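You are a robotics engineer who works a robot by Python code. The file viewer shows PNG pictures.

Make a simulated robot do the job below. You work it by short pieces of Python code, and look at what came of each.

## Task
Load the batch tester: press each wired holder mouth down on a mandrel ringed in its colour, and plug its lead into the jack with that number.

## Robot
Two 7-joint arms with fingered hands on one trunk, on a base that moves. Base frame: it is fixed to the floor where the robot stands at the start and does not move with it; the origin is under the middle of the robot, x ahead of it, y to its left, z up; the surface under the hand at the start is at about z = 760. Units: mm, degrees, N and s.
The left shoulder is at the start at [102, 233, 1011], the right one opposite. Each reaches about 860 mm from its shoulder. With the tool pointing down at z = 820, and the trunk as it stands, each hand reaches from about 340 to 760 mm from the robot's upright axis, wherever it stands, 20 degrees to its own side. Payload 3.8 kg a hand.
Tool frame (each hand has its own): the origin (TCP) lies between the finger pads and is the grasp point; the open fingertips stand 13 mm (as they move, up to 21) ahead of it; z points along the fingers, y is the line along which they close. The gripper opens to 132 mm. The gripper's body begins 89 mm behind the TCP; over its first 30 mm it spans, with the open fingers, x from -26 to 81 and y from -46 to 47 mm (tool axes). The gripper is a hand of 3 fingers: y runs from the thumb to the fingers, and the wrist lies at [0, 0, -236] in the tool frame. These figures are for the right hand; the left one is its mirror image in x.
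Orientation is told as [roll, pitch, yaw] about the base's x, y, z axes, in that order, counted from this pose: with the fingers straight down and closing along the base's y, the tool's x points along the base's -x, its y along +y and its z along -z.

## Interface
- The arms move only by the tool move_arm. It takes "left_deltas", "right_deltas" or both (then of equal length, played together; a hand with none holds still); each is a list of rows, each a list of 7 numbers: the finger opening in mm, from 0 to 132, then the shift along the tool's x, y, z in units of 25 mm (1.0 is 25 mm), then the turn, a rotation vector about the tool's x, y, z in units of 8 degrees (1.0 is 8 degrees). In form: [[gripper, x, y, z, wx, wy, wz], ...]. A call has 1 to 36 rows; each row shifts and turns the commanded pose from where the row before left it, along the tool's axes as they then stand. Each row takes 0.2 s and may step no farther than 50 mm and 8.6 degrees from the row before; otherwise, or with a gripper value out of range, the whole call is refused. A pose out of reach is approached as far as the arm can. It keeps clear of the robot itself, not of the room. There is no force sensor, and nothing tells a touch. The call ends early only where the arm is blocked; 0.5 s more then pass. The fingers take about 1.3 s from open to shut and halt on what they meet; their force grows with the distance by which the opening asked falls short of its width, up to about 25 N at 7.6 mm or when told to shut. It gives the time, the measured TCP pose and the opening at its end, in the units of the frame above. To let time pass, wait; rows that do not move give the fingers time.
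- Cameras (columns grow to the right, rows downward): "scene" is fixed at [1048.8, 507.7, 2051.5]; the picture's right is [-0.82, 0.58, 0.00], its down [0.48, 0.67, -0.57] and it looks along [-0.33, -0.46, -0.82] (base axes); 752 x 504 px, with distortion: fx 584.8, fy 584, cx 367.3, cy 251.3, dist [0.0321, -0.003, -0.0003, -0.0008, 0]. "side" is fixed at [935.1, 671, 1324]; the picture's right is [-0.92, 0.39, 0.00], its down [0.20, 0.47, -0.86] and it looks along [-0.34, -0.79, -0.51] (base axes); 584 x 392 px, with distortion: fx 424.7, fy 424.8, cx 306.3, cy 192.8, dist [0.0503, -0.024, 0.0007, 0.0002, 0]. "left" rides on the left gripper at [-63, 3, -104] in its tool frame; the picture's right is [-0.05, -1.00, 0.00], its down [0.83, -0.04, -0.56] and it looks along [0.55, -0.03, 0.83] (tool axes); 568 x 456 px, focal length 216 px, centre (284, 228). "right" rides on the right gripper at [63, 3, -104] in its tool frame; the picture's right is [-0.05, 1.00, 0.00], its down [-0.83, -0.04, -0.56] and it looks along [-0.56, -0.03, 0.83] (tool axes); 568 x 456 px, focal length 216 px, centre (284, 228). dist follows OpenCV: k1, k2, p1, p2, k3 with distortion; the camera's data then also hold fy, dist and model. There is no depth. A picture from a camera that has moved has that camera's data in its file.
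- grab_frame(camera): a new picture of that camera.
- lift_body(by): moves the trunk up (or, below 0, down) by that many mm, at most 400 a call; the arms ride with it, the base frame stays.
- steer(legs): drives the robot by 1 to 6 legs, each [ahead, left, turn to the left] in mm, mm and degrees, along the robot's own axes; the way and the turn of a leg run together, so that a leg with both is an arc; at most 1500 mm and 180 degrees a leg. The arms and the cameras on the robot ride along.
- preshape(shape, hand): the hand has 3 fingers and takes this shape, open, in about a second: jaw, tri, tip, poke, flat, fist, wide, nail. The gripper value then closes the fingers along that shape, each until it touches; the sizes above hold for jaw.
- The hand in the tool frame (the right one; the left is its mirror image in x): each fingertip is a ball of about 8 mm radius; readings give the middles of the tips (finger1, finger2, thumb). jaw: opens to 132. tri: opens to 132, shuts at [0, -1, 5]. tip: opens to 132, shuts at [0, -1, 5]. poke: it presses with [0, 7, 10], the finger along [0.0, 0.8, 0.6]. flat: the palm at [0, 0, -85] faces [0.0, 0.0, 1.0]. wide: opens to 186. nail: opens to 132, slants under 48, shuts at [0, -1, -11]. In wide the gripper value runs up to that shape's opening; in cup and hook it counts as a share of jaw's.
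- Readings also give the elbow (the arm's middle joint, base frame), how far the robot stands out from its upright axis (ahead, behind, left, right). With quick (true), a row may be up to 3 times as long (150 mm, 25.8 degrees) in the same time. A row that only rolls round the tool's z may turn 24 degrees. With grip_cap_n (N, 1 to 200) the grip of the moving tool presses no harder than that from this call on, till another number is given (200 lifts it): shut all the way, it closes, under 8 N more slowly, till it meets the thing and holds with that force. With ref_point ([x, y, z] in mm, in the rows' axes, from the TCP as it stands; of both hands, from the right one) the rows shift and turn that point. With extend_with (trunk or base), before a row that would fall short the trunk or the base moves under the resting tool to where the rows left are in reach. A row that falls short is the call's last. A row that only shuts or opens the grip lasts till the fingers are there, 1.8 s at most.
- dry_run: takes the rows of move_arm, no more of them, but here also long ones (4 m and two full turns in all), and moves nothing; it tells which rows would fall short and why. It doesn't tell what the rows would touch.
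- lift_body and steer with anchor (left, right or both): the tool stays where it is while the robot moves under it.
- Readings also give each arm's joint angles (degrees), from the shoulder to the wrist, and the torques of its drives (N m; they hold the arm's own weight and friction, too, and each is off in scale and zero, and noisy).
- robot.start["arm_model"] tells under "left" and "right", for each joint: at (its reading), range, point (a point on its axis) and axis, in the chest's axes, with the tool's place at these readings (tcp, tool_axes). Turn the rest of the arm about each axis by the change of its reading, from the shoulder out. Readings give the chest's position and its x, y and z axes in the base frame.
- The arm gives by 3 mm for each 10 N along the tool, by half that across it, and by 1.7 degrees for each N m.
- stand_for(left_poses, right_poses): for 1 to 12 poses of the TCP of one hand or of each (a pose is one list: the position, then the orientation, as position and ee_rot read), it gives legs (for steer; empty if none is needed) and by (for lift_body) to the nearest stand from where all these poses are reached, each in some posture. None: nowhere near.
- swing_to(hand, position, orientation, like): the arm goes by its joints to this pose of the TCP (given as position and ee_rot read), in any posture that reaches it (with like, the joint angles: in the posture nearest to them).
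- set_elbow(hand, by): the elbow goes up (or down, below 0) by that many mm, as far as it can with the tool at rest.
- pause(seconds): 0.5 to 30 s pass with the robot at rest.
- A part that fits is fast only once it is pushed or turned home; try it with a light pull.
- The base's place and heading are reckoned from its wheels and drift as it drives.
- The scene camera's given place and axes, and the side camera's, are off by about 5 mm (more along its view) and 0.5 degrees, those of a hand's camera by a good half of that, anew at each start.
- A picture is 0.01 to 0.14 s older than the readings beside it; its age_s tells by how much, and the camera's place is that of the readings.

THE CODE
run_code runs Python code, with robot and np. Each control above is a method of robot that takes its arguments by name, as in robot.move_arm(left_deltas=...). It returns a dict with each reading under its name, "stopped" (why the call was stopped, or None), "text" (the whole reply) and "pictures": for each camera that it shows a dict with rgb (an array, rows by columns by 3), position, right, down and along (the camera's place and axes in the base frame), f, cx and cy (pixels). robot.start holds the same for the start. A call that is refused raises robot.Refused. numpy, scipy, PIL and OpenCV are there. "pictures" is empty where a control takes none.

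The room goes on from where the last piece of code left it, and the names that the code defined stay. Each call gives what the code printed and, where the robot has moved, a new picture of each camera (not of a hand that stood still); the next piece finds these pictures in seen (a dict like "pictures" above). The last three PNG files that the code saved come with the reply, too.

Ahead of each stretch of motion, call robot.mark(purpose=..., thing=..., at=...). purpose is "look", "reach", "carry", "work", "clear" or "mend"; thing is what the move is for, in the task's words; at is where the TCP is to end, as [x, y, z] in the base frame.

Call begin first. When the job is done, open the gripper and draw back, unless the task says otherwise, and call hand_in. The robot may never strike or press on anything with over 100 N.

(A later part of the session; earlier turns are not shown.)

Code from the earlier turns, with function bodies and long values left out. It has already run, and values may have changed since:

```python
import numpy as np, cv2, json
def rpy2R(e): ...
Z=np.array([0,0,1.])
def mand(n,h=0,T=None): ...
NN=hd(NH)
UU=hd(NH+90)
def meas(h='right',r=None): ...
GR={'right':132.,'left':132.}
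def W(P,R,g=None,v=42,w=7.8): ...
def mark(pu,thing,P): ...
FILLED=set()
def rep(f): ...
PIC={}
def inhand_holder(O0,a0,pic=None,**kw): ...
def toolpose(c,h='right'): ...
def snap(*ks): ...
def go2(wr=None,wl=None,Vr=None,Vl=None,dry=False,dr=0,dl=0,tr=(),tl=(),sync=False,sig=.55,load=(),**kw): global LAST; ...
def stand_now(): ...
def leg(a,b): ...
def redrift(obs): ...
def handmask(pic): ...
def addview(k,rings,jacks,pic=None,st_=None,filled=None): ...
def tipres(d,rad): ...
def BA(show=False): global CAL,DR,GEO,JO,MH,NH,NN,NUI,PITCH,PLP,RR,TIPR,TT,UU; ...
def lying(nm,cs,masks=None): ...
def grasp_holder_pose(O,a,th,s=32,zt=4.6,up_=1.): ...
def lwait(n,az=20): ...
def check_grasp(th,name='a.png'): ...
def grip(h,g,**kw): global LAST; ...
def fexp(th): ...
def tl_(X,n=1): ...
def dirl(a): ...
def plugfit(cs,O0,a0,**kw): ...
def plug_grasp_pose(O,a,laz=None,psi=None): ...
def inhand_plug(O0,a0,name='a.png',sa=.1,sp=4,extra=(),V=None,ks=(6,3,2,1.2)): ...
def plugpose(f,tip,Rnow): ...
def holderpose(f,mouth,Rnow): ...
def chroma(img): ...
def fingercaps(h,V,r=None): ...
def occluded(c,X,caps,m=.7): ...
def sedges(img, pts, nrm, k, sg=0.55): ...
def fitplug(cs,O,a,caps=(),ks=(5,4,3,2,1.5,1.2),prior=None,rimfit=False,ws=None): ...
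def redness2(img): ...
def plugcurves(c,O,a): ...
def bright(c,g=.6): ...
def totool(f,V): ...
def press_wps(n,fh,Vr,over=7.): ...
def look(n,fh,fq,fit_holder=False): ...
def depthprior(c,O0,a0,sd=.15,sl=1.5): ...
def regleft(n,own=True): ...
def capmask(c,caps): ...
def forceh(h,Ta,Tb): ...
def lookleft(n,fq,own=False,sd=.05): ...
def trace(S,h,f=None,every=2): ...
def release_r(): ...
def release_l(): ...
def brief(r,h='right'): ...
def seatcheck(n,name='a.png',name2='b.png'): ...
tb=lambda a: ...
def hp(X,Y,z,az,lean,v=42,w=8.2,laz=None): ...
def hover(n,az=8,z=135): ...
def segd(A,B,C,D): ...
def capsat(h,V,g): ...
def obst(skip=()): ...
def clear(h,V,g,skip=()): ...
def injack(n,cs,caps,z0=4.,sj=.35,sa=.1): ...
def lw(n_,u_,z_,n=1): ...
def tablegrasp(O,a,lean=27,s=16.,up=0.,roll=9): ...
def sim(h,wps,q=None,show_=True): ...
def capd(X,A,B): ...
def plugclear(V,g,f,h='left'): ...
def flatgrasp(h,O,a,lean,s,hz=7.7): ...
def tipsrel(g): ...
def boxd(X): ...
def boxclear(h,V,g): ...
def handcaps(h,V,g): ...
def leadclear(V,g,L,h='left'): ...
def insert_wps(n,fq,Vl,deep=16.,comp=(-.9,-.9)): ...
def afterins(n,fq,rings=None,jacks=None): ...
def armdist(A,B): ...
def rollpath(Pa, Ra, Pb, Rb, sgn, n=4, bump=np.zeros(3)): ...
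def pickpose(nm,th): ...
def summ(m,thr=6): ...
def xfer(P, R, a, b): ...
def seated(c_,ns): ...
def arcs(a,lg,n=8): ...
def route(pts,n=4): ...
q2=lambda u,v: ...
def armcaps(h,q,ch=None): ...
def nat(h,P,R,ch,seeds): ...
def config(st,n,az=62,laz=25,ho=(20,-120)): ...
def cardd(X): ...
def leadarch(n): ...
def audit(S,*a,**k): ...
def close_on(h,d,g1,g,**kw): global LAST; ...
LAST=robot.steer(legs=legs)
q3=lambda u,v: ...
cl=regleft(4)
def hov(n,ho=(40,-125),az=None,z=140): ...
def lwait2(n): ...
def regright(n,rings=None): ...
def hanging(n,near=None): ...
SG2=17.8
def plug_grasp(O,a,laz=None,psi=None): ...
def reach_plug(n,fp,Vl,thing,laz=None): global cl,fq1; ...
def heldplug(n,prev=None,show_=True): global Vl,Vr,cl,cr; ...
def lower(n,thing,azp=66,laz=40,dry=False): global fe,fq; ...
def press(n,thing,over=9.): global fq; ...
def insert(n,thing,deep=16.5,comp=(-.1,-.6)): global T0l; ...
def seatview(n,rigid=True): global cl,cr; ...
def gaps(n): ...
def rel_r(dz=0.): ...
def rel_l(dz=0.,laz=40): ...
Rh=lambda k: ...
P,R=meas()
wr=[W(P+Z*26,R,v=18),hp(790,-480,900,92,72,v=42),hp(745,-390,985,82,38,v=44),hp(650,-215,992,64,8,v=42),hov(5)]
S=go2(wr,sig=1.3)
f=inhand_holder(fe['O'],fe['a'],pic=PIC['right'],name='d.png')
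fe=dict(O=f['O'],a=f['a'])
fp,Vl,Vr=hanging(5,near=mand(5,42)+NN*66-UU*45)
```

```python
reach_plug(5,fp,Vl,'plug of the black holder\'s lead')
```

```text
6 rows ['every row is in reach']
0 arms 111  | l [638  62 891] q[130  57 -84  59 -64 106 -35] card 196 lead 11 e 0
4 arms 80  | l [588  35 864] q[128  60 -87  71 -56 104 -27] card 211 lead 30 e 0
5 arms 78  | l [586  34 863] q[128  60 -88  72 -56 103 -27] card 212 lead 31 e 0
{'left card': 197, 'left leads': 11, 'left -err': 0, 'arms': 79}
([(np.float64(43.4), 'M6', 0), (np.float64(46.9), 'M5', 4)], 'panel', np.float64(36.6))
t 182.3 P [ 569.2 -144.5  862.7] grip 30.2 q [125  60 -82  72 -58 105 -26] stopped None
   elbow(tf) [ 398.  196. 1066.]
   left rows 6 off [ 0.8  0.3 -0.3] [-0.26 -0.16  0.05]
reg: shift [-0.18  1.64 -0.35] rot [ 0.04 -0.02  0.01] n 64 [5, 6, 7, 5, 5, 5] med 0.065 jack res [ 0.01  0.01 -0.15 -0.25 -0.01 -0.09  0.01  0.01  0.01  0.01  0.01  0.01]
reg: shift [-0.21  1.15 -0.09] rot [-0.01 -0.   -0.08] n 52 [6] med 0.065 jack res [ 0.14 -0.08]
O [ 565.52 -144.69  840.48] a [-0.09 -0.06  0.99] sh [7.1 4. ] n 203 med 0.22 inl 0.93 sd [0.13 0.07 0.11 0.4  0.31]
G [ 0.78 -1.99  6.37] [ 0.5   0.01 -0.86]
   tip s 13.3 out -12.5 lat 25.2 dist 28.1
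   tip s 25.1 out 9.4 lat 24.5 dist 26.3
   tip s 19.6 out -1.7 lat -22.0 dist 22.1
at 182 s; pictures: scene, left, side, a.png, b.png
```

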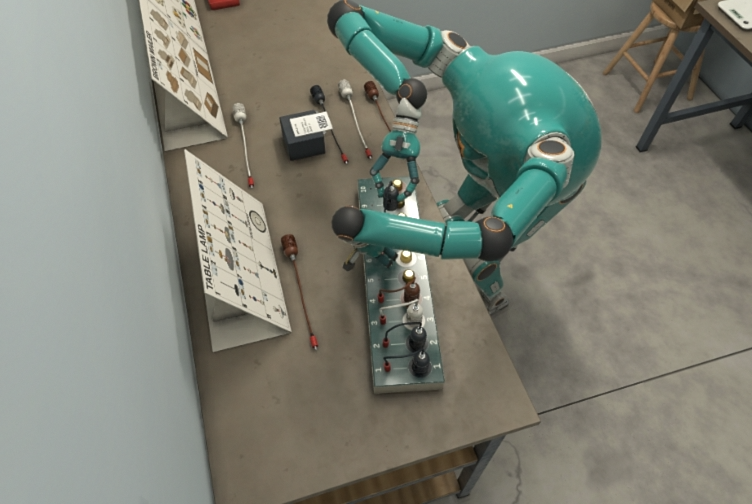

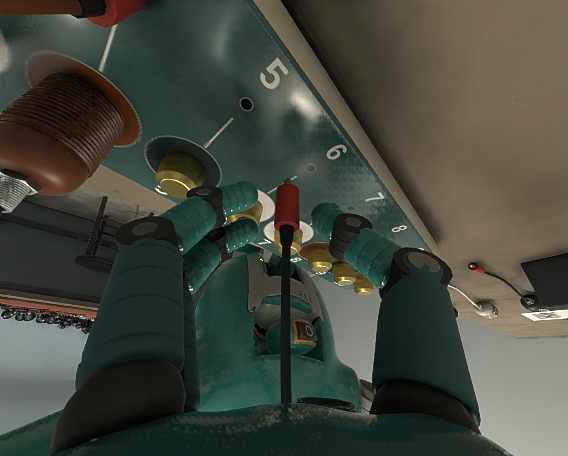

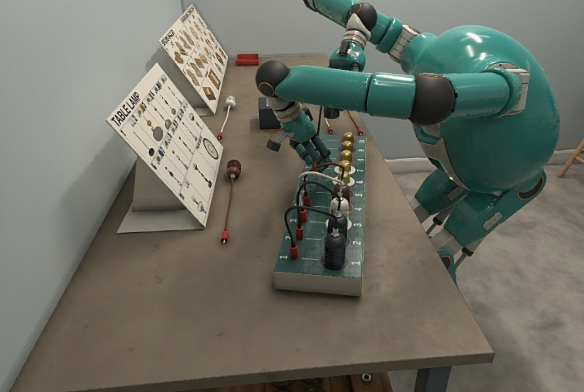

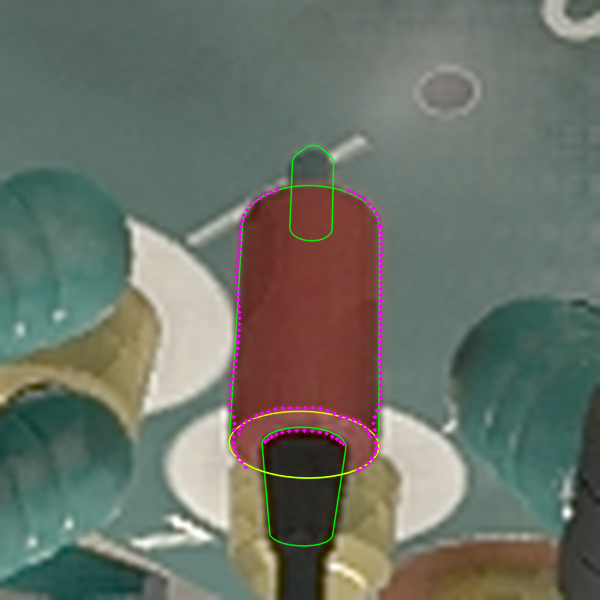

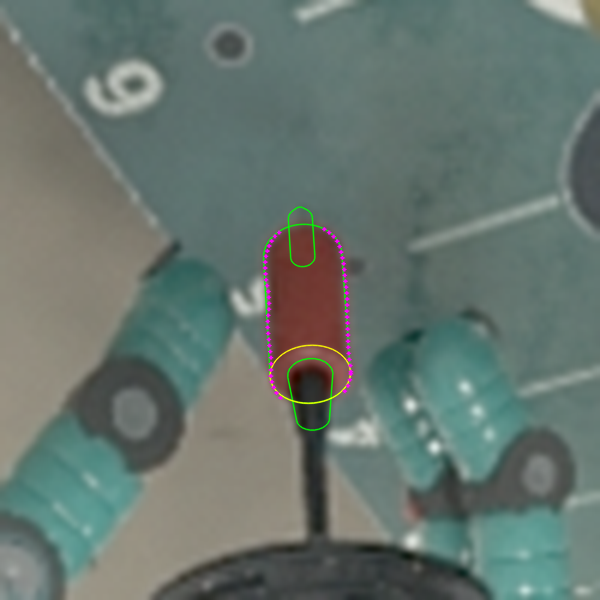

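```python
def plugG(n):
    global cl,fq1
    snap(); cl=regleft(n); V=toolpose(cl,'left'); cr=regright(n); caps=fingercaps('left',V)+fingercaps('right',toolpose(cr))
    O0,a0=V[0]+V[1]@fq1['O'],V[1]@fq1['a']
    f=fitplug([cl,cr],O0,a0,caps,prior=lambda O,a:list((O-O0)/2.5)); rep(f); fq1=totool(f,V); G=fq1['O']+SG2*fq1['a']; print('G',G,fq1['a']); return G
G0=fq1['O']+SG2*fq1['a']; G=plugG(5)
if np.linalg.norm(G-G0)<1.8:
    close_on('left',(G+G0)/2-np.array([0,.5,4.7]),22,0,grip_cap_n=200); fq=heldplug(5)
```

```text
reg: shift [-0.18  1.64 -0.35] rot [ 0.04 -0.03  0.01] n 64 [5, 6, 7, 5, 5, 5] med 0.06 jack res [ 0.01  0.   -0.15 -0.23 -0.02 -0.08  0.01  0.    0.01  0.    0.01  0.  ]
reg: shift [-0.21  1.17 -0.1 ] rot [-0.01 -0.   -0.08] n 52 [6] med 0.06 jack res [ 0.14 -0.08]
O [ 565.5  -144.69  840.54] a [-0.08 -0.06  0.99] sh [7.1 4. ] n 203 med 0.21 inl 0.93 sd [0.13 0.07 0.11 0.41 0.3 ]
G [ 0.78 -1.98  6.3 ] [ 0.5   0.01 -0.87]
t 184.0 P [ 568.2 -146.4  861.9] grip 6.6 q [125  60 -82  73 -58 105 -25] stopped None
   elbow(tf) [ 398.  196. 1066.]
   [[-12.1, 11.2, 4.5], [11.5, 8.0, 6.3], [-0.2, -14.9, 4.7]]
reg: shift [-0.07  0.81 -1.56] rot [-0.03 -0.02 -0.01] n 63 [5, 7, 8, 5, 5, 5] med 0.085 jack res [ 0.04 -0.04 -0.1  -0.1  -0.08 -0.01  0.04 -0.04  0.04 -0.04  0.04 -0.04]
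reg: shift [-0.14  1.24 -0.05] rot [-0.01 -0.   -0.08] n 54 [6] med 0.075 jack res [ 0.12 -0.08]
O [ 561.41 -144.32  842.04] a [0.16 0.12 0.98] sh [7.1 4. ] n 133 med 0.23 inl 0.83 sd [0.19 0.1  0.15 0.32 0.32]
   tip s 15.0 out -10.1 lat 8.3 dist 13.1
   tip s 18.5 out 13.2 lat 4.6 dist 14.0
   tip s 14.5 out 1.5 lat -18.0 dist 18.0
tip-jack [ -9.64 -47.25  22.41] axis [ 4.3  10.47] tool G [-1.56  3.25  4.02] a [ 0.24  0.12 -0.96] | mouth [  38.21 -125.13  141.26] [0.38 0.75]
at 185 s; pictures: scene, left, side, a.png, b.png
```

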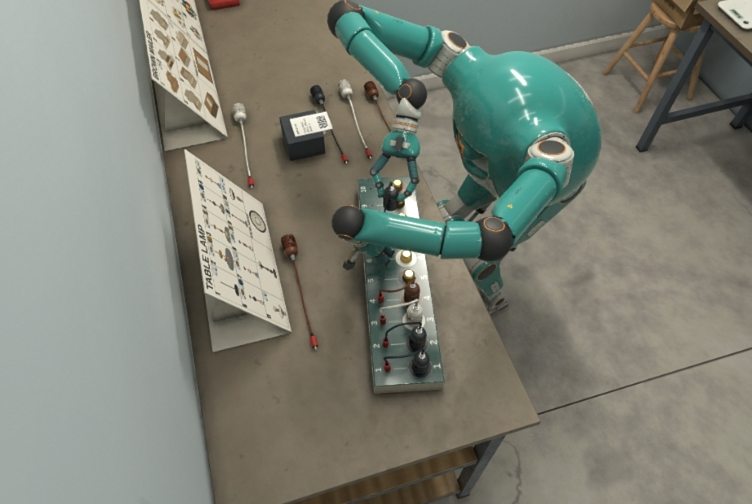

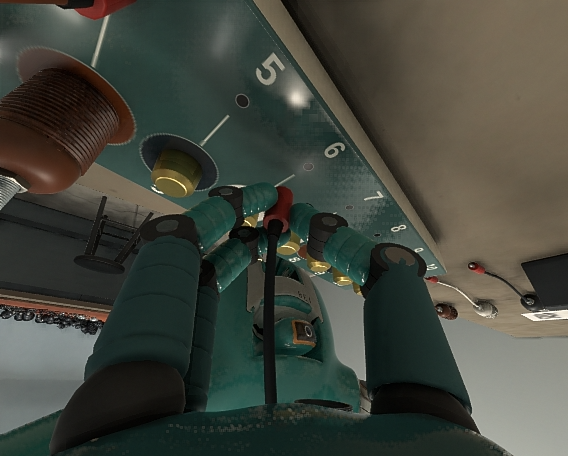

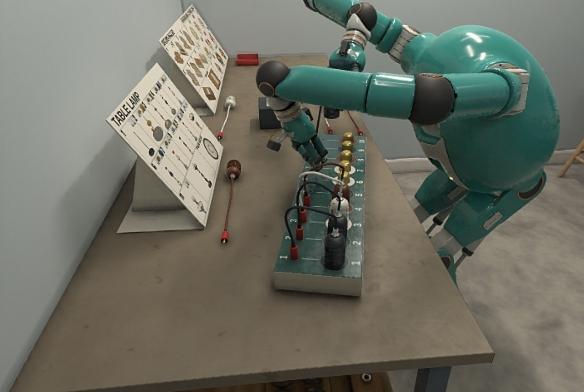

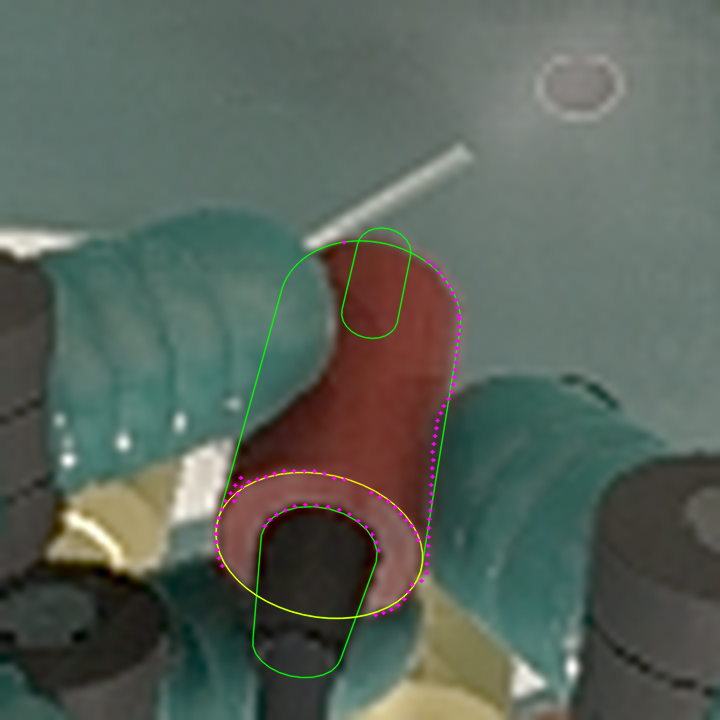

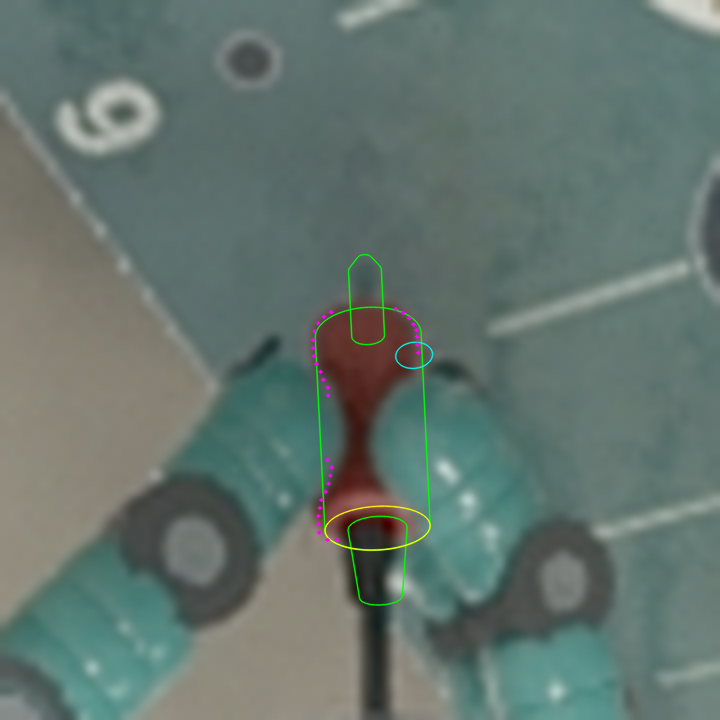

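```python
fq=heldplug(5,fq); print(LAST['left_fingertips'])
```

```text
reg: shift [-0.06  0.75 -1.51] rot [-0.04  0.   -0.01] n 62 [5, 7, 8, 5, 5, 5] med 0.07 jack res [ 0.03 -0.04 -0.12 -0.11 -0.05  0.    0.03 -0.04  0.03 -0.04  0.03 -0.04]
reg: shift [-0.09  1.25 -0.04] rot [-0.02 -0.   -0.08] n 54 [6] med 0.065 jack res [ 0.12 -0.05]
O [ 561.01 -144.24  842.2 ] a [0.18 0.12 0.98] sh [7.1 4. ] n 124 med 0.25 inl 0.85 sd [0.23 0.13 0.16 0.44 0.46]
   tip s 15.0 out -10.2 lat 8.2 dist 13.1
   tip s 18.1 out 13.2 lat 4.6 dist 14.0
   tip s 14.6 out 1.4 lat -18.0 dist 18.1
tip-jack [-10.23 -47.45  22.6 ] axis [ 5.46 10.91] tool G [-1.48  3.3   3.97] a [ 0.22  0.11 -0.97] | mouth [  38.24 -125.1   141.24] [0.39 0.77]
[[-12.1, 11.2, 4.5], [11.5, 8.0, 6.3], [-0.2, -14.9, 4.7]]
at 185 s; pictures: a.png, b.png
```

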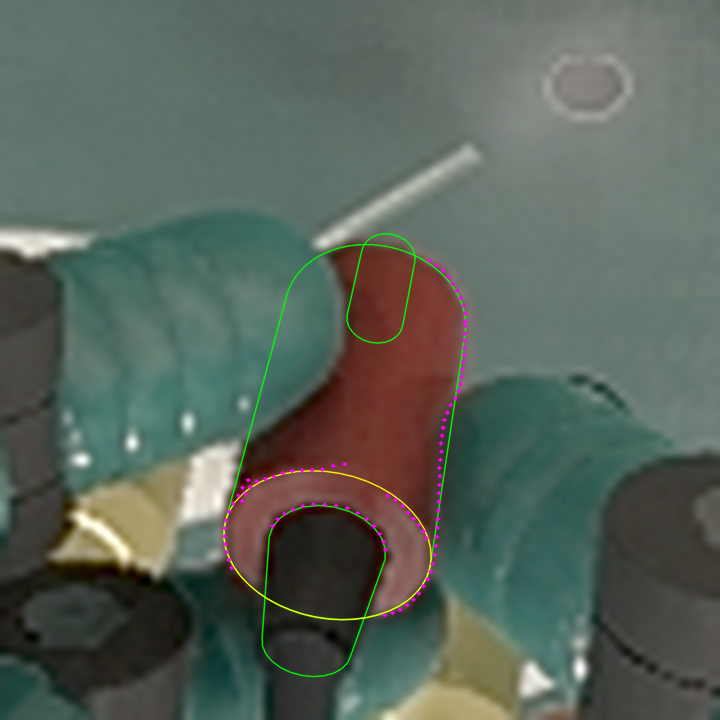

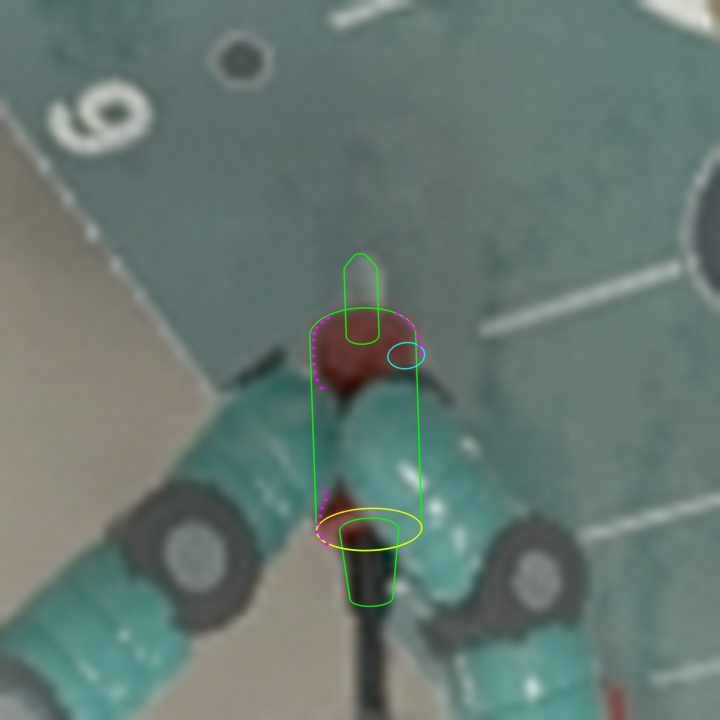

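```python
r=robot.grab_frame(camera='left'); print([k for k in r]); print(r['text'][:1500])
print(robot.dry_run(left_deltas=[[0,0,0,0,0,0,0]])['text'])
```

```text
['stopped', 'text', 'taken', 'pictures']
taken
every row is in reach
left fingertips at the last pose, as now bent (base frame): [[561.0, -122.0, 853.0], [542.0, -135.0, 864.0], [556.0, -146.0, 859.0]]
at 185 s; pictures: scene, side
```

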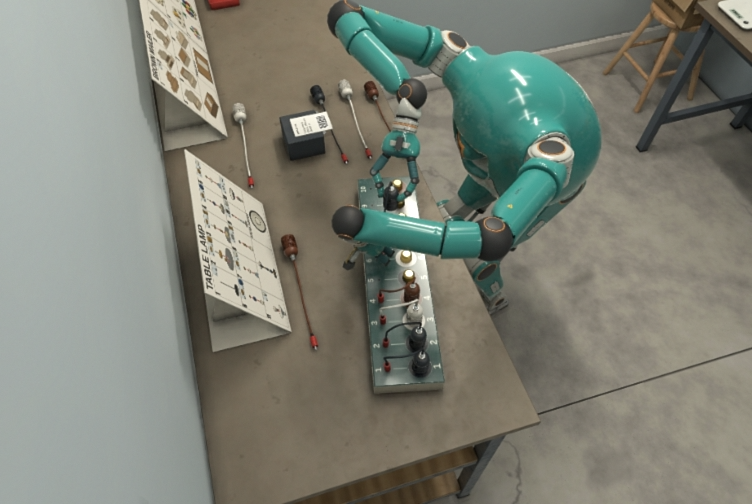

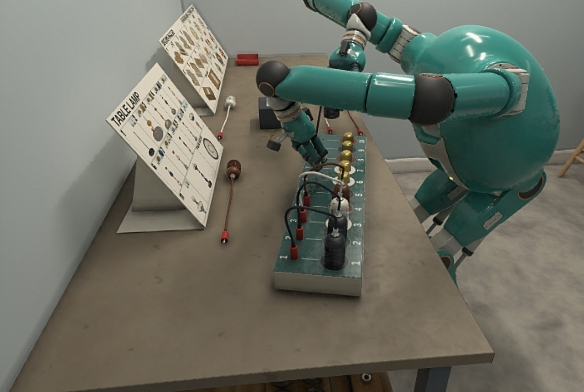

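```python
import ast
def freshtips(h):
    t=robot.dry_run(**{h+'_deltas':[[float(GR[h]),0,0,0,0,0,0]]})['text']; T=np.array(ast.literal_eval(t[t.index('[['):].split('\n')[0]))
    P=np.array(LAST[h+'_position']); R=rpy2R(LAST[h+'_ee_rot']); return ((T-P)@R).round(1)
T=freshtips('left'); print(T)
LAST['left_fingertips']=T.tolist()
fq=heldplug(5,fq)
```

```text
[[-11.4  11.3   5.2]
 [ 12.9   3.7   3.8]
 [  1.1 -10.6   3.2]]
reg: shift [-0.07  0.74 -1.48] rot [-0.05  0.01 -0.01] n 62 [5, 7, 8, 5, 5, 5] med 0.075 jack res [ 0.04 -0.04 -0.12 -0.1  -0.03  0.    0.04 -0.04  0.04 -0.04  0.04 -0.04]
reg: shift [-0.1   1.26 -0.06] rot [-0.01 -0.   -0.08] n 54 [6] med 0.065 jack res [ 0.13 -0.05]
O [ 560.96 -144.35  842.26] a [0.18 0.12 0.98] sh [7.1 4. ] n 107 med 0.2 inl 0.97 sd [0.2  0.11 0.14 0.37 0.42]
   tip s 14.6 out -9.4 lat 8.4 dist 12.6
   tip s 20.3 out 14.0 lat 0.1 dist 14.0
   tip s 16.7 out 2.3 lat -13.9 dist 14.1
tip-jack [-10.21 -47.62  22.67] axis [ 5.45 11.17] tool G [-1.46  3.26  3.94] a [ 0.21  0.11 -0.97] | mouth [  38.23 -125.1   141.23] [0.38 0.77]
at 185 s; pictures: scene, side, a.png, b.png
```

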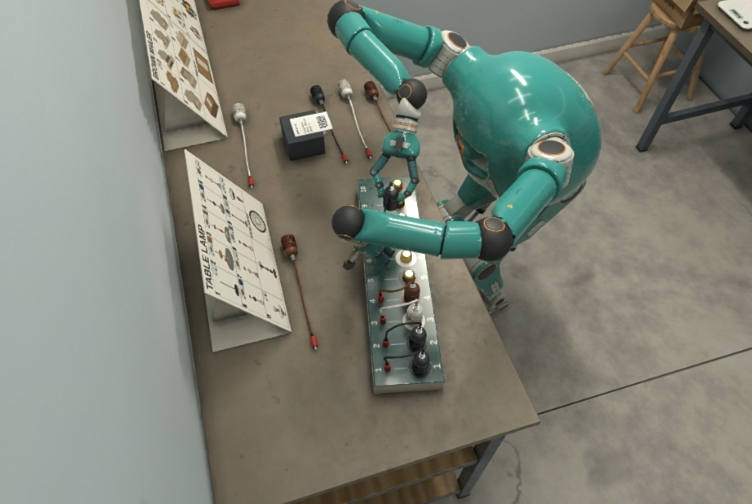

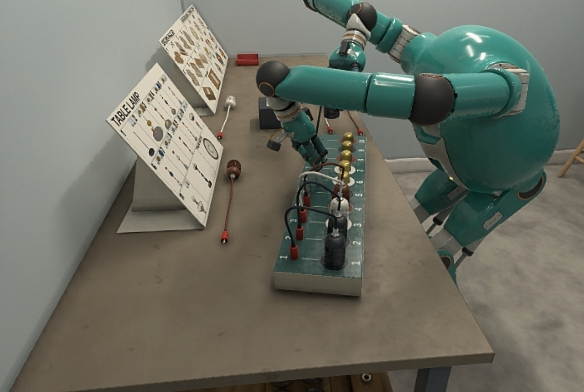

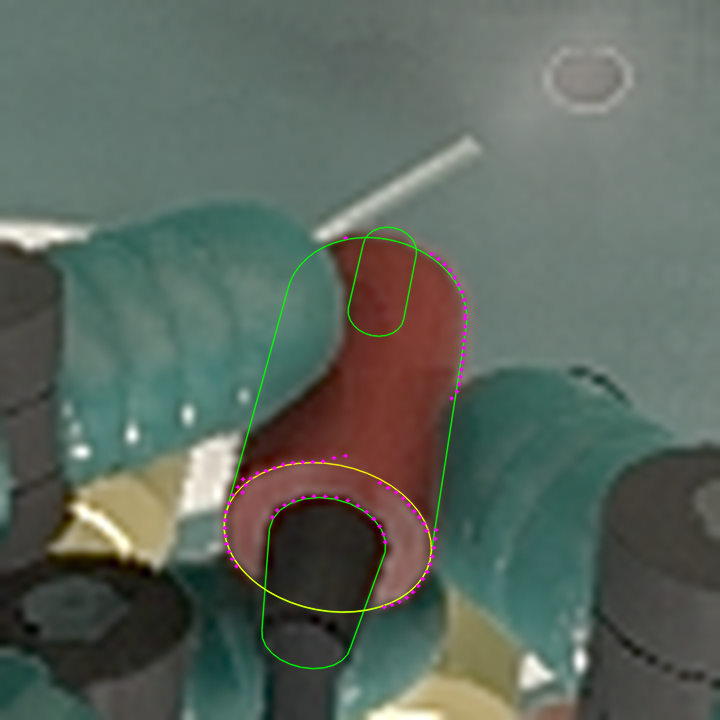

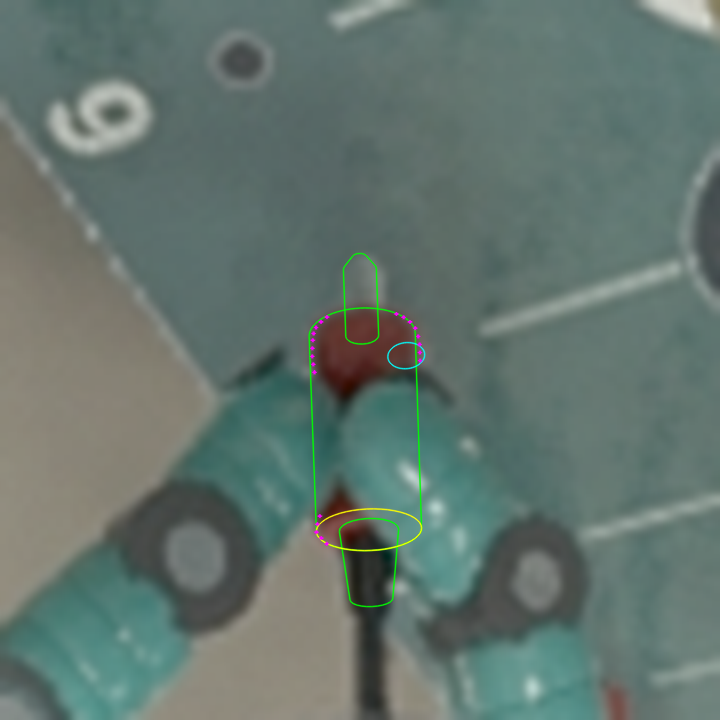

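```python
lower(5,'black wired holder to mandrel 5, its plug to jack 5',dry=True)
```

```text
([(np.float64(20.6), 'H4', 4), (np.float64(25.7), 'M6', 9)], 'panel', np.float64(13.9)) ([(np.float64(12.7), 'S4', 5), (np.float64(13.1), 'P4', 5)], 'panel', np.float64(5.6))
10 rows ['every row is in reach']
0 arms 72  | r [538 -34 947] q[ 146   49  -81  119 -108   59  159] card 347 lead 160 e 0 | l [587  34 862] q[126  60 -83  72 -59 105 -26] card 212 lead 32 e 0
4 arms 26  | r [530  49 893] q[ 139   31  -80  108 -121   65  167] card 329 lead 76 e 0 | l [597  59 856] q[129  62 -88  76 -65 102 -29] card 211 lead 18 e 0
8 arms 12  | r [530  89 843] q[ 130   22  -78  100 -130   68  166] card 308 lead 37 e 0 | l [602  71 846] q[130  63 -90  77 -67  99 -31] card 206 lead 9 e 0
9 arms 11  | r [530  90 840] q[ 129   21  -77  100 -131   69  165] card 307 lead 35 e 0 | l [602  71 846] q[130  63 -91  77 -67  99 -31] card 205 lead 9 e 0
{'right card': 307, 'right leads': 36, 'right -err': 0, 'left card': 206, 'left leads': 9, 'left -err': 0, 'arms': 12}
at 185 s; pictures: scene, side
```

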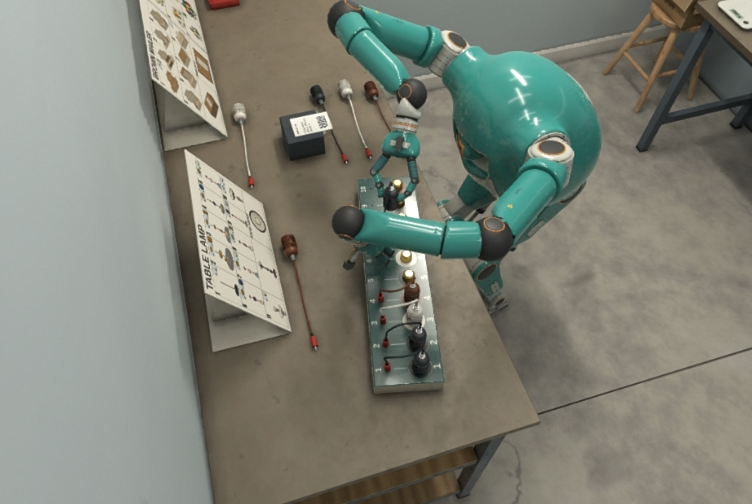

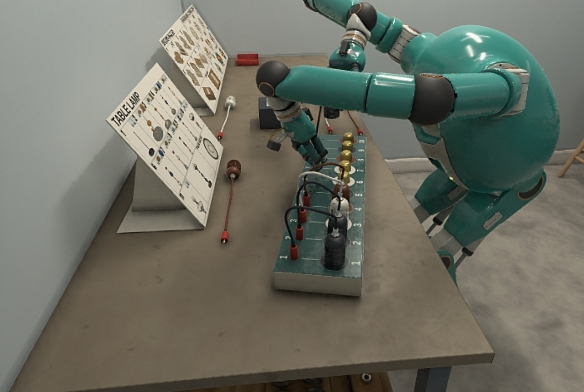

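```python
lower(5,'black wired holder to mandrel 5, its plug to jack 5')
```

```text
([(np.float64(20.6), 'H4', 4), (np.float64(25.7), 'M6', 9)], 'panel', np.float64(13.9)) ([(np.float64(12.7), 'S4', 5), (np.float64(13.1), 'P4', 5)], 'panel', np.float64(5.6))
10 rows ['every row is in reach']
0 arms 72  | r [538 -34 947] q[ 146   49  -81  119 -108   59  159] card 347 lead 160 e 0 | l [587  34 862] q[126  60 -83  72 -59 105 -26] card 212 lead 32 e 0
4 arms 26  | r [530  49 893] q[ 139   31  -80  108 -121   65  167] card 329 lead 76 e 0 | l [597  59 856] q[129  62 -88  76 -65 102 -29] card 211 lead 18 e 0
8 arms 12  | r [530  89 843] q[ 130   22  -78  100 -130   68  166] card 308 lead 37 e 0 | l [602  71 846] q[130  63 -90  77 -67  99 -31] card 206 lead 9 e 0
9 arms 11  | r [530  90 840] q[ 129   21  -77  100 -131   69  165] card 307 lead 35 e 0 | l [602  71 846] q[130  63 -91  77 -67  99 -31] card 205 lead 9 e 0
{'right card': 307, 'right leads': 36, 'right -err': 0, 'left card': 206, 'left leads': 9, 'left -err': 0, 'arms': 12}
t 187.2 P [526.  -75.5 875.5] grip 32.0 q [ 128   21  -75  101 -132   72  164] stopped None
   elbow(tf) [ 534. -331. 1028.]
   right rows 10 off [-2.6  1.4  0.9] [ 0.01 -0.41 -0.07]
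t 187.2 P [ 595.9 -114.8  845.5] grip 5.1 q [128  63 -87  78 -69 101 -30] stopped None
   elbow(tf) [ 391.  204. 1074.]
   left rows 10 off [ 0.7 -0.5 -0. ] [-0.16 -0.04  0.08]
[[11.0, 21.2, 5.2], [-12.0, 23.6, 4.3], [-0.3, -22.5, 2.8]] [[-12.4, 12.9, 6.4], [12.0, 1.6, 2.7], [0.4, -8.4, 2.8]]
O [21.22 -0.44 27.95] a [-0.7   0.02 -0.71] sh [] n 251 med 0.33 inl 0.75 sd [0.22 0.07 0.24 0.34 0.59]
theta 45.2 G [-1.31  0.25  5.23]
reg: shift [-0.83  1.36 -0.9 ] rot [ 0.05  0.06 -0.09] n 30 [5, 5, 5, 5] med 0.08 jack res [-0.05 -0.01 -0.05 -0.01 -0.05 -0.01 -0.05 -0.01]
reg: shift [-0.74  0.87 -0.05] rot [ 0.08  0.01 -0.16] n 46 [5, 6] med 0.08 jack res [-0.05 -0.2   0.13 -0.21]
O [ 592.16 -110.12  825.91] a [0.07 0.03 1.  ] sh [7.1 4. ] n 117 med 0.14 inl 1.0 sd [0.14 0.08 0.09 0.29 0.26]
   tip s 13.9 out -10.0 lat 9.1 dist 13.5
   tip s 19.6 out 13.6 lat -3.0 dist 13.9
   tip s 16.5 out 2.2 lat -12.7 dist 12.9
tip-jack [-0.22 -0.97  6.12] axis [2.33 3.67] tool G [-1.9   4.25  3.67] a [ 0.15  0.13 -0.98] | mouth [ 1.86  1.65 31.03] [-2.79 -3.97]
at 187 s; pictures: scene, right, left, side, c.png, a.png, b.png
```

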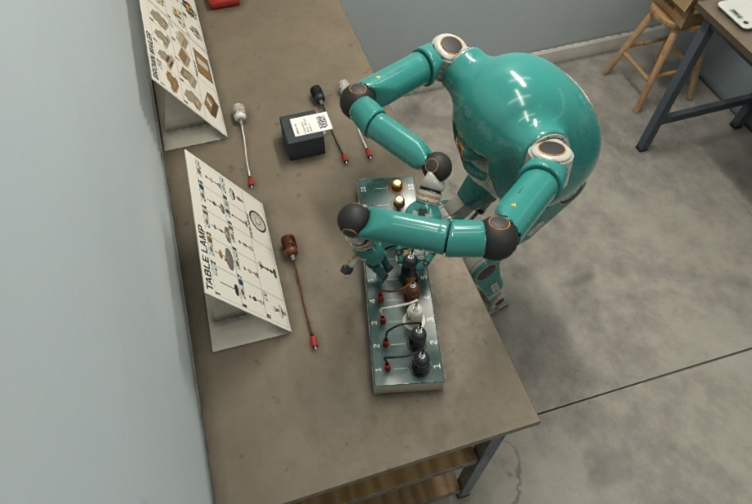

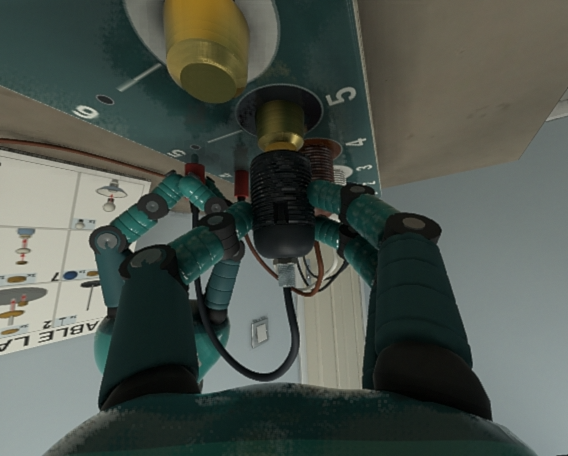

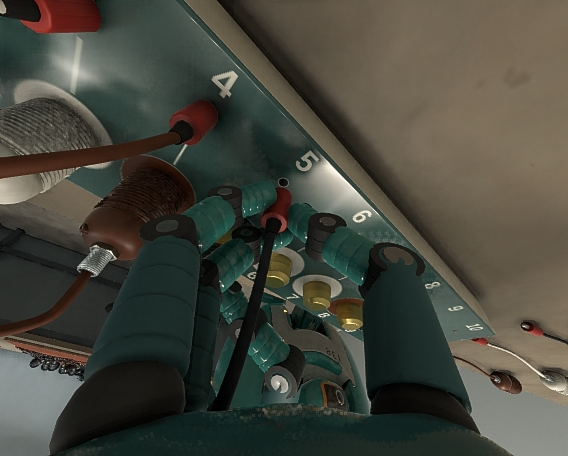

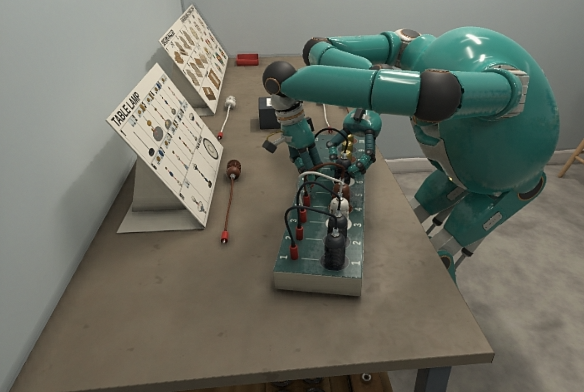

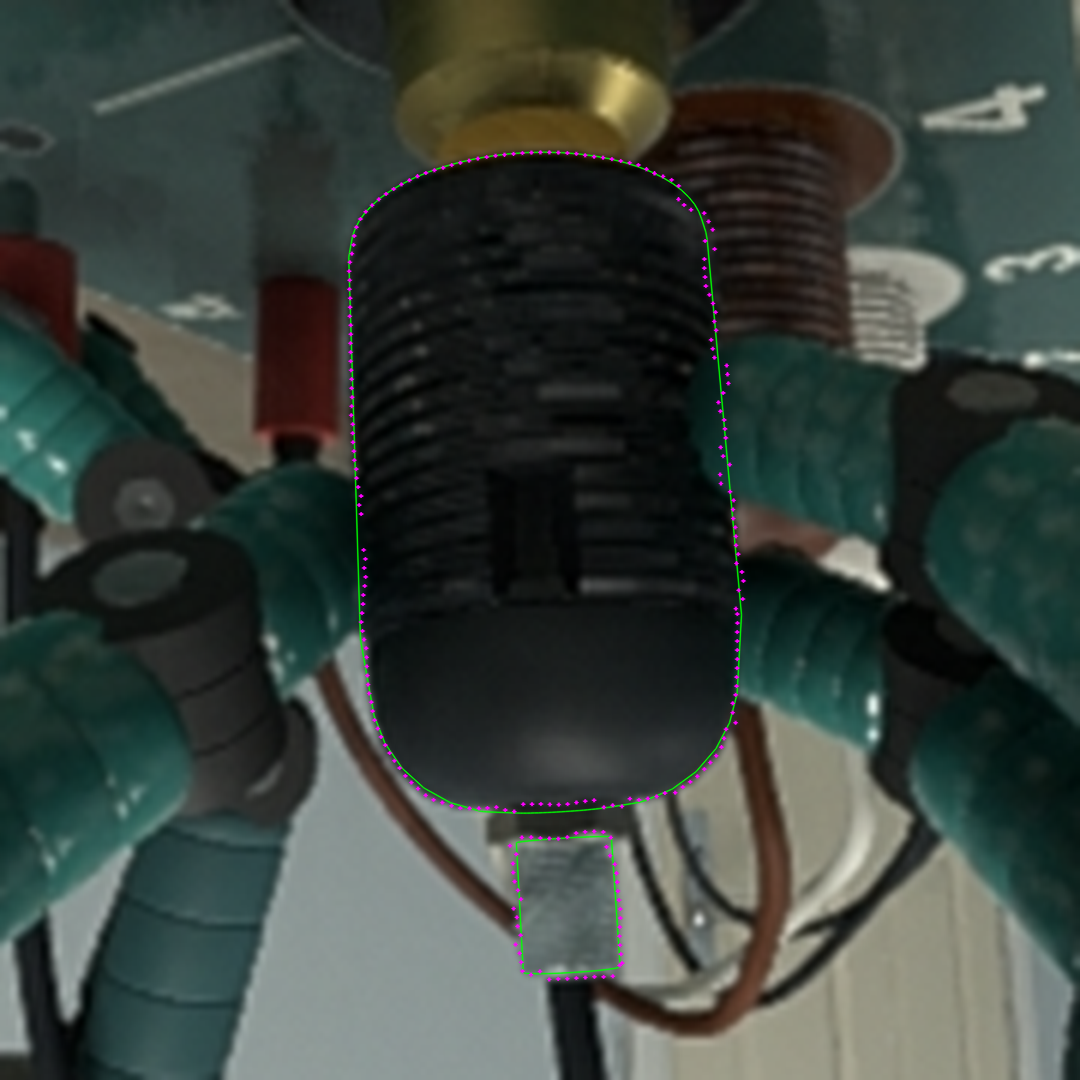

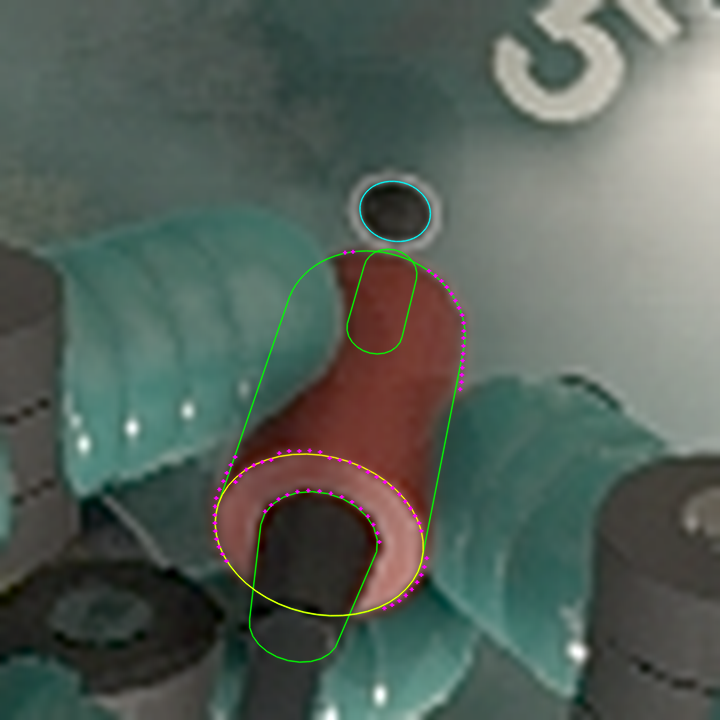

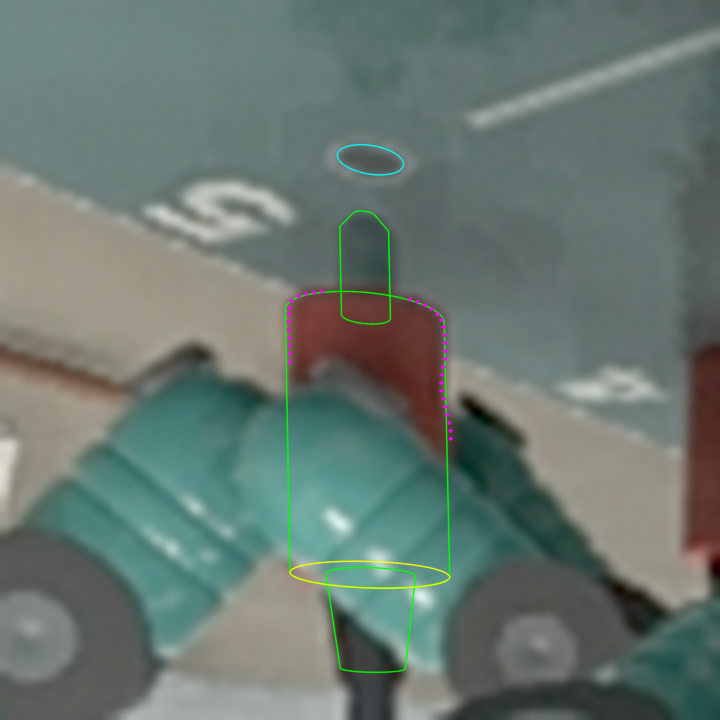

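```python
wr=press_wps(5,fe,Vr,over=9.); S=go2(wr,None,Vr,None,dry=True); audit(S,every=4)
if S['ok']: press(5,'black wired holder onto mandrel 5')
```

```text
10 rows ['every row is in reach']
0 arms 14  | r [524  87 875] q[ 127   20  -74  100 -132   72  163] card 310 lead 36 e 0
4 arms 12  | r [524  88 857] q[ 123   18  -71   97 -130   74  158] card 304 lead 39 e 0
8 arms 14  | r [524  88 837] q[ 119   17  -70   97 -134   75  157] card 299 lead 44 e 0
9 arms 14  | r [524  88 836] q[ 119   17  -70   97 -135   76  157] card 298 lead 44 e 0
{'right card': 299, 'right leads': 36, 'right -err': 0, 'arms': 12}
t 190.0 P [528.1 -75.9 843.9] grip 31.7 q [ 125   19  -76   98 -130   71  162] stopped None
   elbow(tf) [ 531. -328. 1010.]
   right rows 10 off [ 1.9 -1.1  7.9] [ 0.13 -0.5  -0.17]
t 190.0 P [ 593.8 -115.7  842.8] grip 4.5 q [129  64 -87  82 -72  99 -26] stopped None
   elbow(tf) [ 386.  206. 1075.]
   left rows 10 off [-0.7 -0.6 -0.5] [ 0.08  0.1  -0.13]
force [ -1.11   2.63 -15.23] [[11.0, 21.2, 5.2], [-12.0, 23.6, 4.3], [-0.3, -22.5, 2.8]] [[-12.4, 12.9, 6.4], [11.4, 1.3, 1.6], [-0.4, -8.0, 3.0]]
reg: shift [-0.42  0.58 -1.21] rot [0.01 0.02 0.06] n 33 [5, 5, 5, 5] med 0.06 jack res [-0.03 -0.03 -0.03 -0.03 -0.03 -0.03 -0.03 -0.03]
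reg: shift [-1.51  1.73 -0.24] rot [ 0.07 -0.06 -0.11] n 29 [6] med 0.07 jack res [ 0.02 -0.17]
O [ 590.79 -109.52  823.75] a [ 0.05 -0.    1.  ] sh [7.1 4. ] n 104 med 0.18 inl 0.97 sd [0.16 0.1  0.09 0.33 0.28]
   tip s 14.1 out -10.0 lat 8.7 dist 13.3
   tip s 19.8 out 13.2 lat -3.7 dist 13.7
   tip s 16.1 out 1.6 lat -12.6 dist 12.7
tip-jack [-1.72 -0.75  3.94] axis [2.48 1.37] tool G [-2.02  4.59  3.45] a [ 0.1   0.12 -0.99] | mouth [ 0.09  0.52 -0.83] [-0.23 -0.49]
holder mouth above panel [0.43 0.03 0.25] [0.69 2.18] 182 0.39
at 190 s; pictures: scene, right, left, side, a.png, b.png, c.png
```

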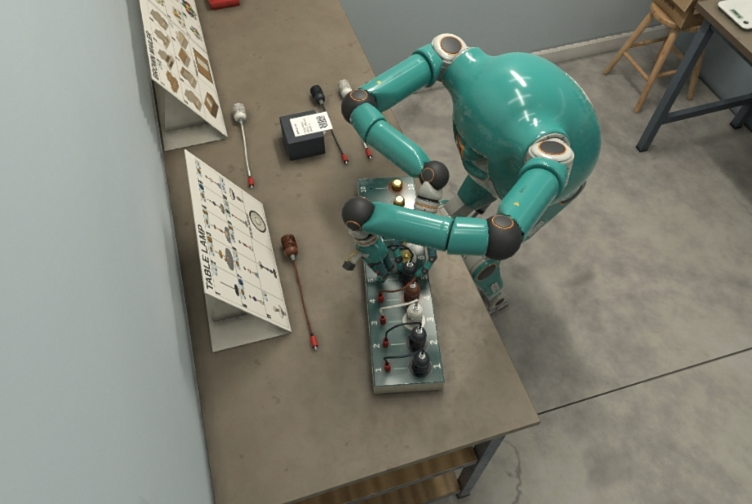

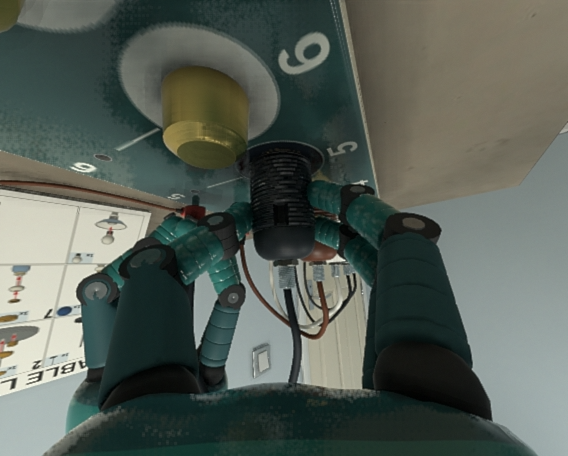

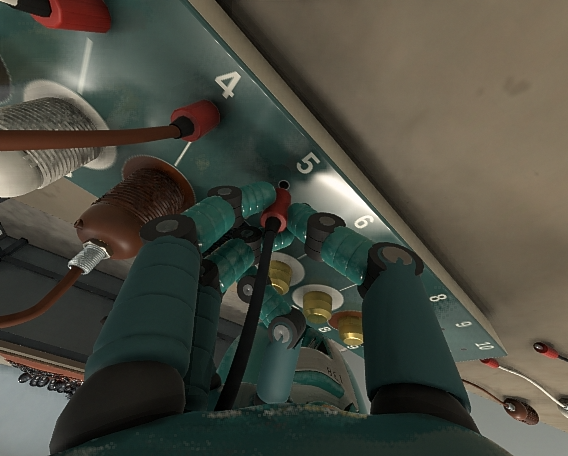

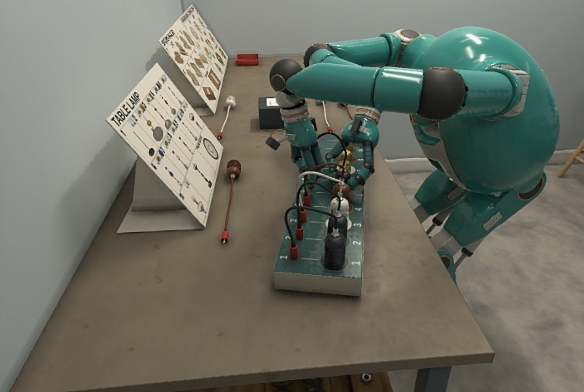

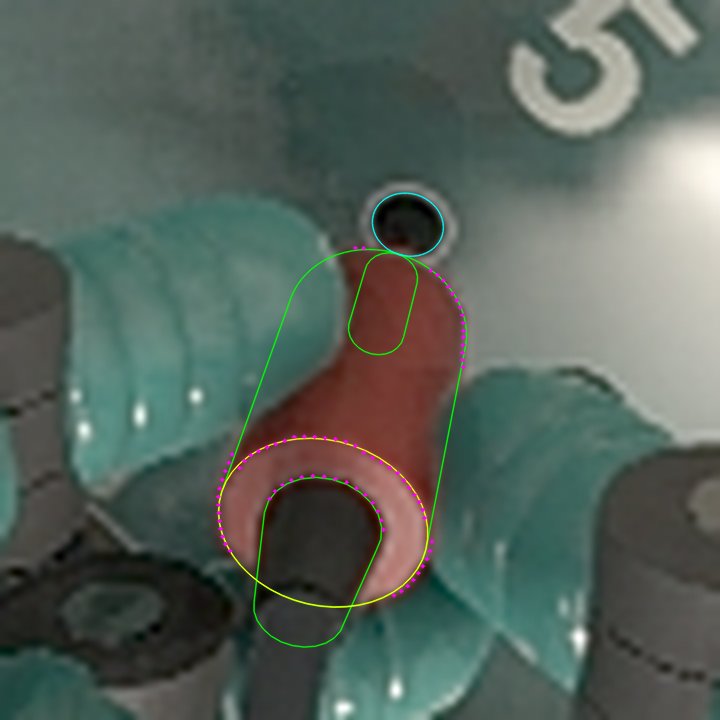

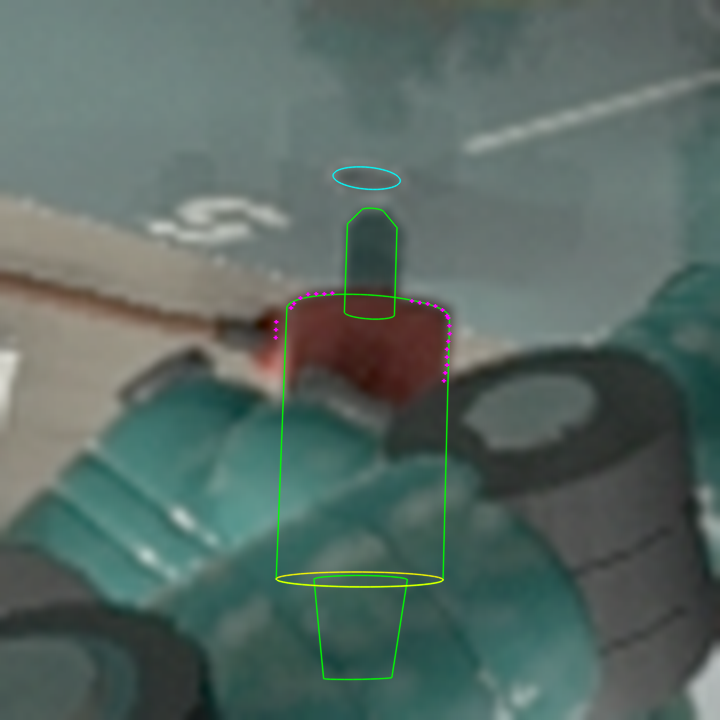

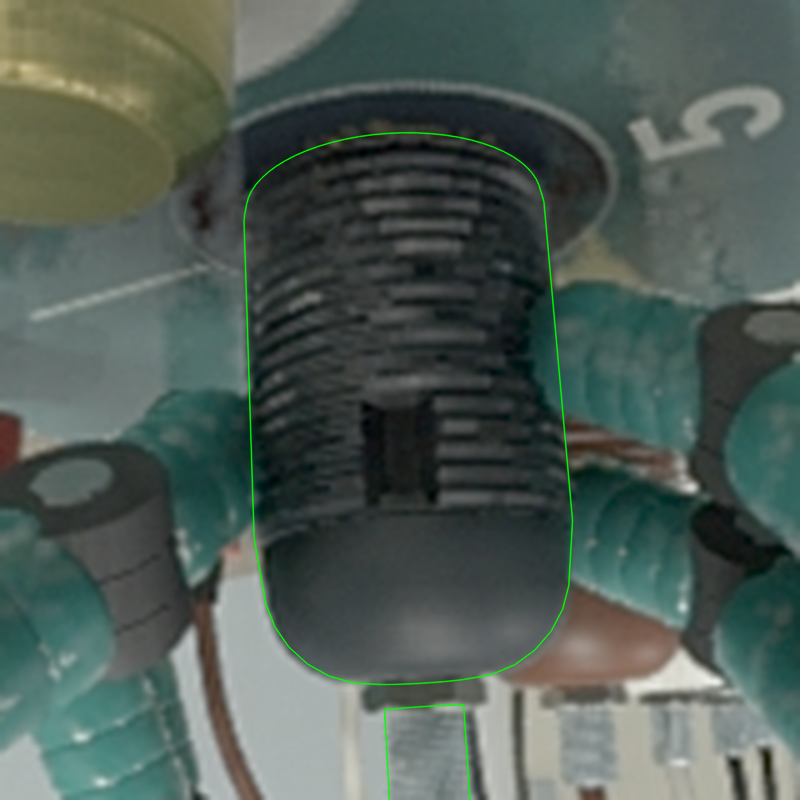

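```python
FILLED.add(5)
wl=insert_wps(5,fq,Vl,16.5,(-.1,-.6)); S=go2(None,wl,None,Vl,dry=True); audit(S,every=3); print(clear('left',S['left'][-1][:2],5,(5,)))
if S['ok']: r5=insert(5,'plug into jack 5')
```

```text
9 rows ['every row is in reach']
0 arms 7  | l [601  69 843] q[129  64 -88  83 -72  98 -26] card 212 lead 14 e 0
3 arms 5  | l [601  69 838] q[130  65 -89  86 -73  96 -25] card 214 lead 15 e 0
6 arms 5  | l [601  69 827] q[129  65 -90  86 -73  94 -24] card 209 lead 16 e 0
8 arms 5  | l [601  68 822] q[129  65 -91  87 -73  93 -24] card 207 lead 15 e 0
{'left card': 208, 'left leads': 14, 'left -err': 0, 'arms': 5}
([(np.float64(18.0), 'P4', 5), (np.float64(20.6), 'P4', 6)], 'panel', np.float64(-1.5))
t 192.0 P [ 594.4 -116.2  828.8] grip 4.5 q [128  65 -87  86 -75  95 -24] stopped None
   elbow(tf) [ 384.  212. 1072.]
   left rows 9 off [0.7 0.3 6.4] [ 0.06 -0.64 -0.01]
force [ -1.45   0.01 -11.17] [[-12.0, 14.0, 6.1], [11.5, 0.3, 1.5], [0.6, -7.0, 1.5]]
reg: shift [-0.15 -0.02 -1.53] rot [-0.02 -0.01 -0.15] n 38 [] med 0.095 jack res []
rigid tip [  1.61   0.12 -10.39] [-0.49 -0.39]
reg: shift [-1.49  1.67 -0.28] rot [ 0.08 -0.06 -0.12] n 28 [6] med 0.105 jack res [ 0.04 -0.13]
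O [ 592.59 -109.76  810.17] a [0.01 0.03 1.  ] sh [7.1 4. ] n 107 med 0.26 inl 0.88 sd [0.17 0.1  0.16 0.37 0.31]
  front [0.39 0.2  0.34] rim [ 0.36  0.9  25.53] axis [-0.05  1.6 ]
at 192 s; pictures: scene, left, side, a.png, b.png
```

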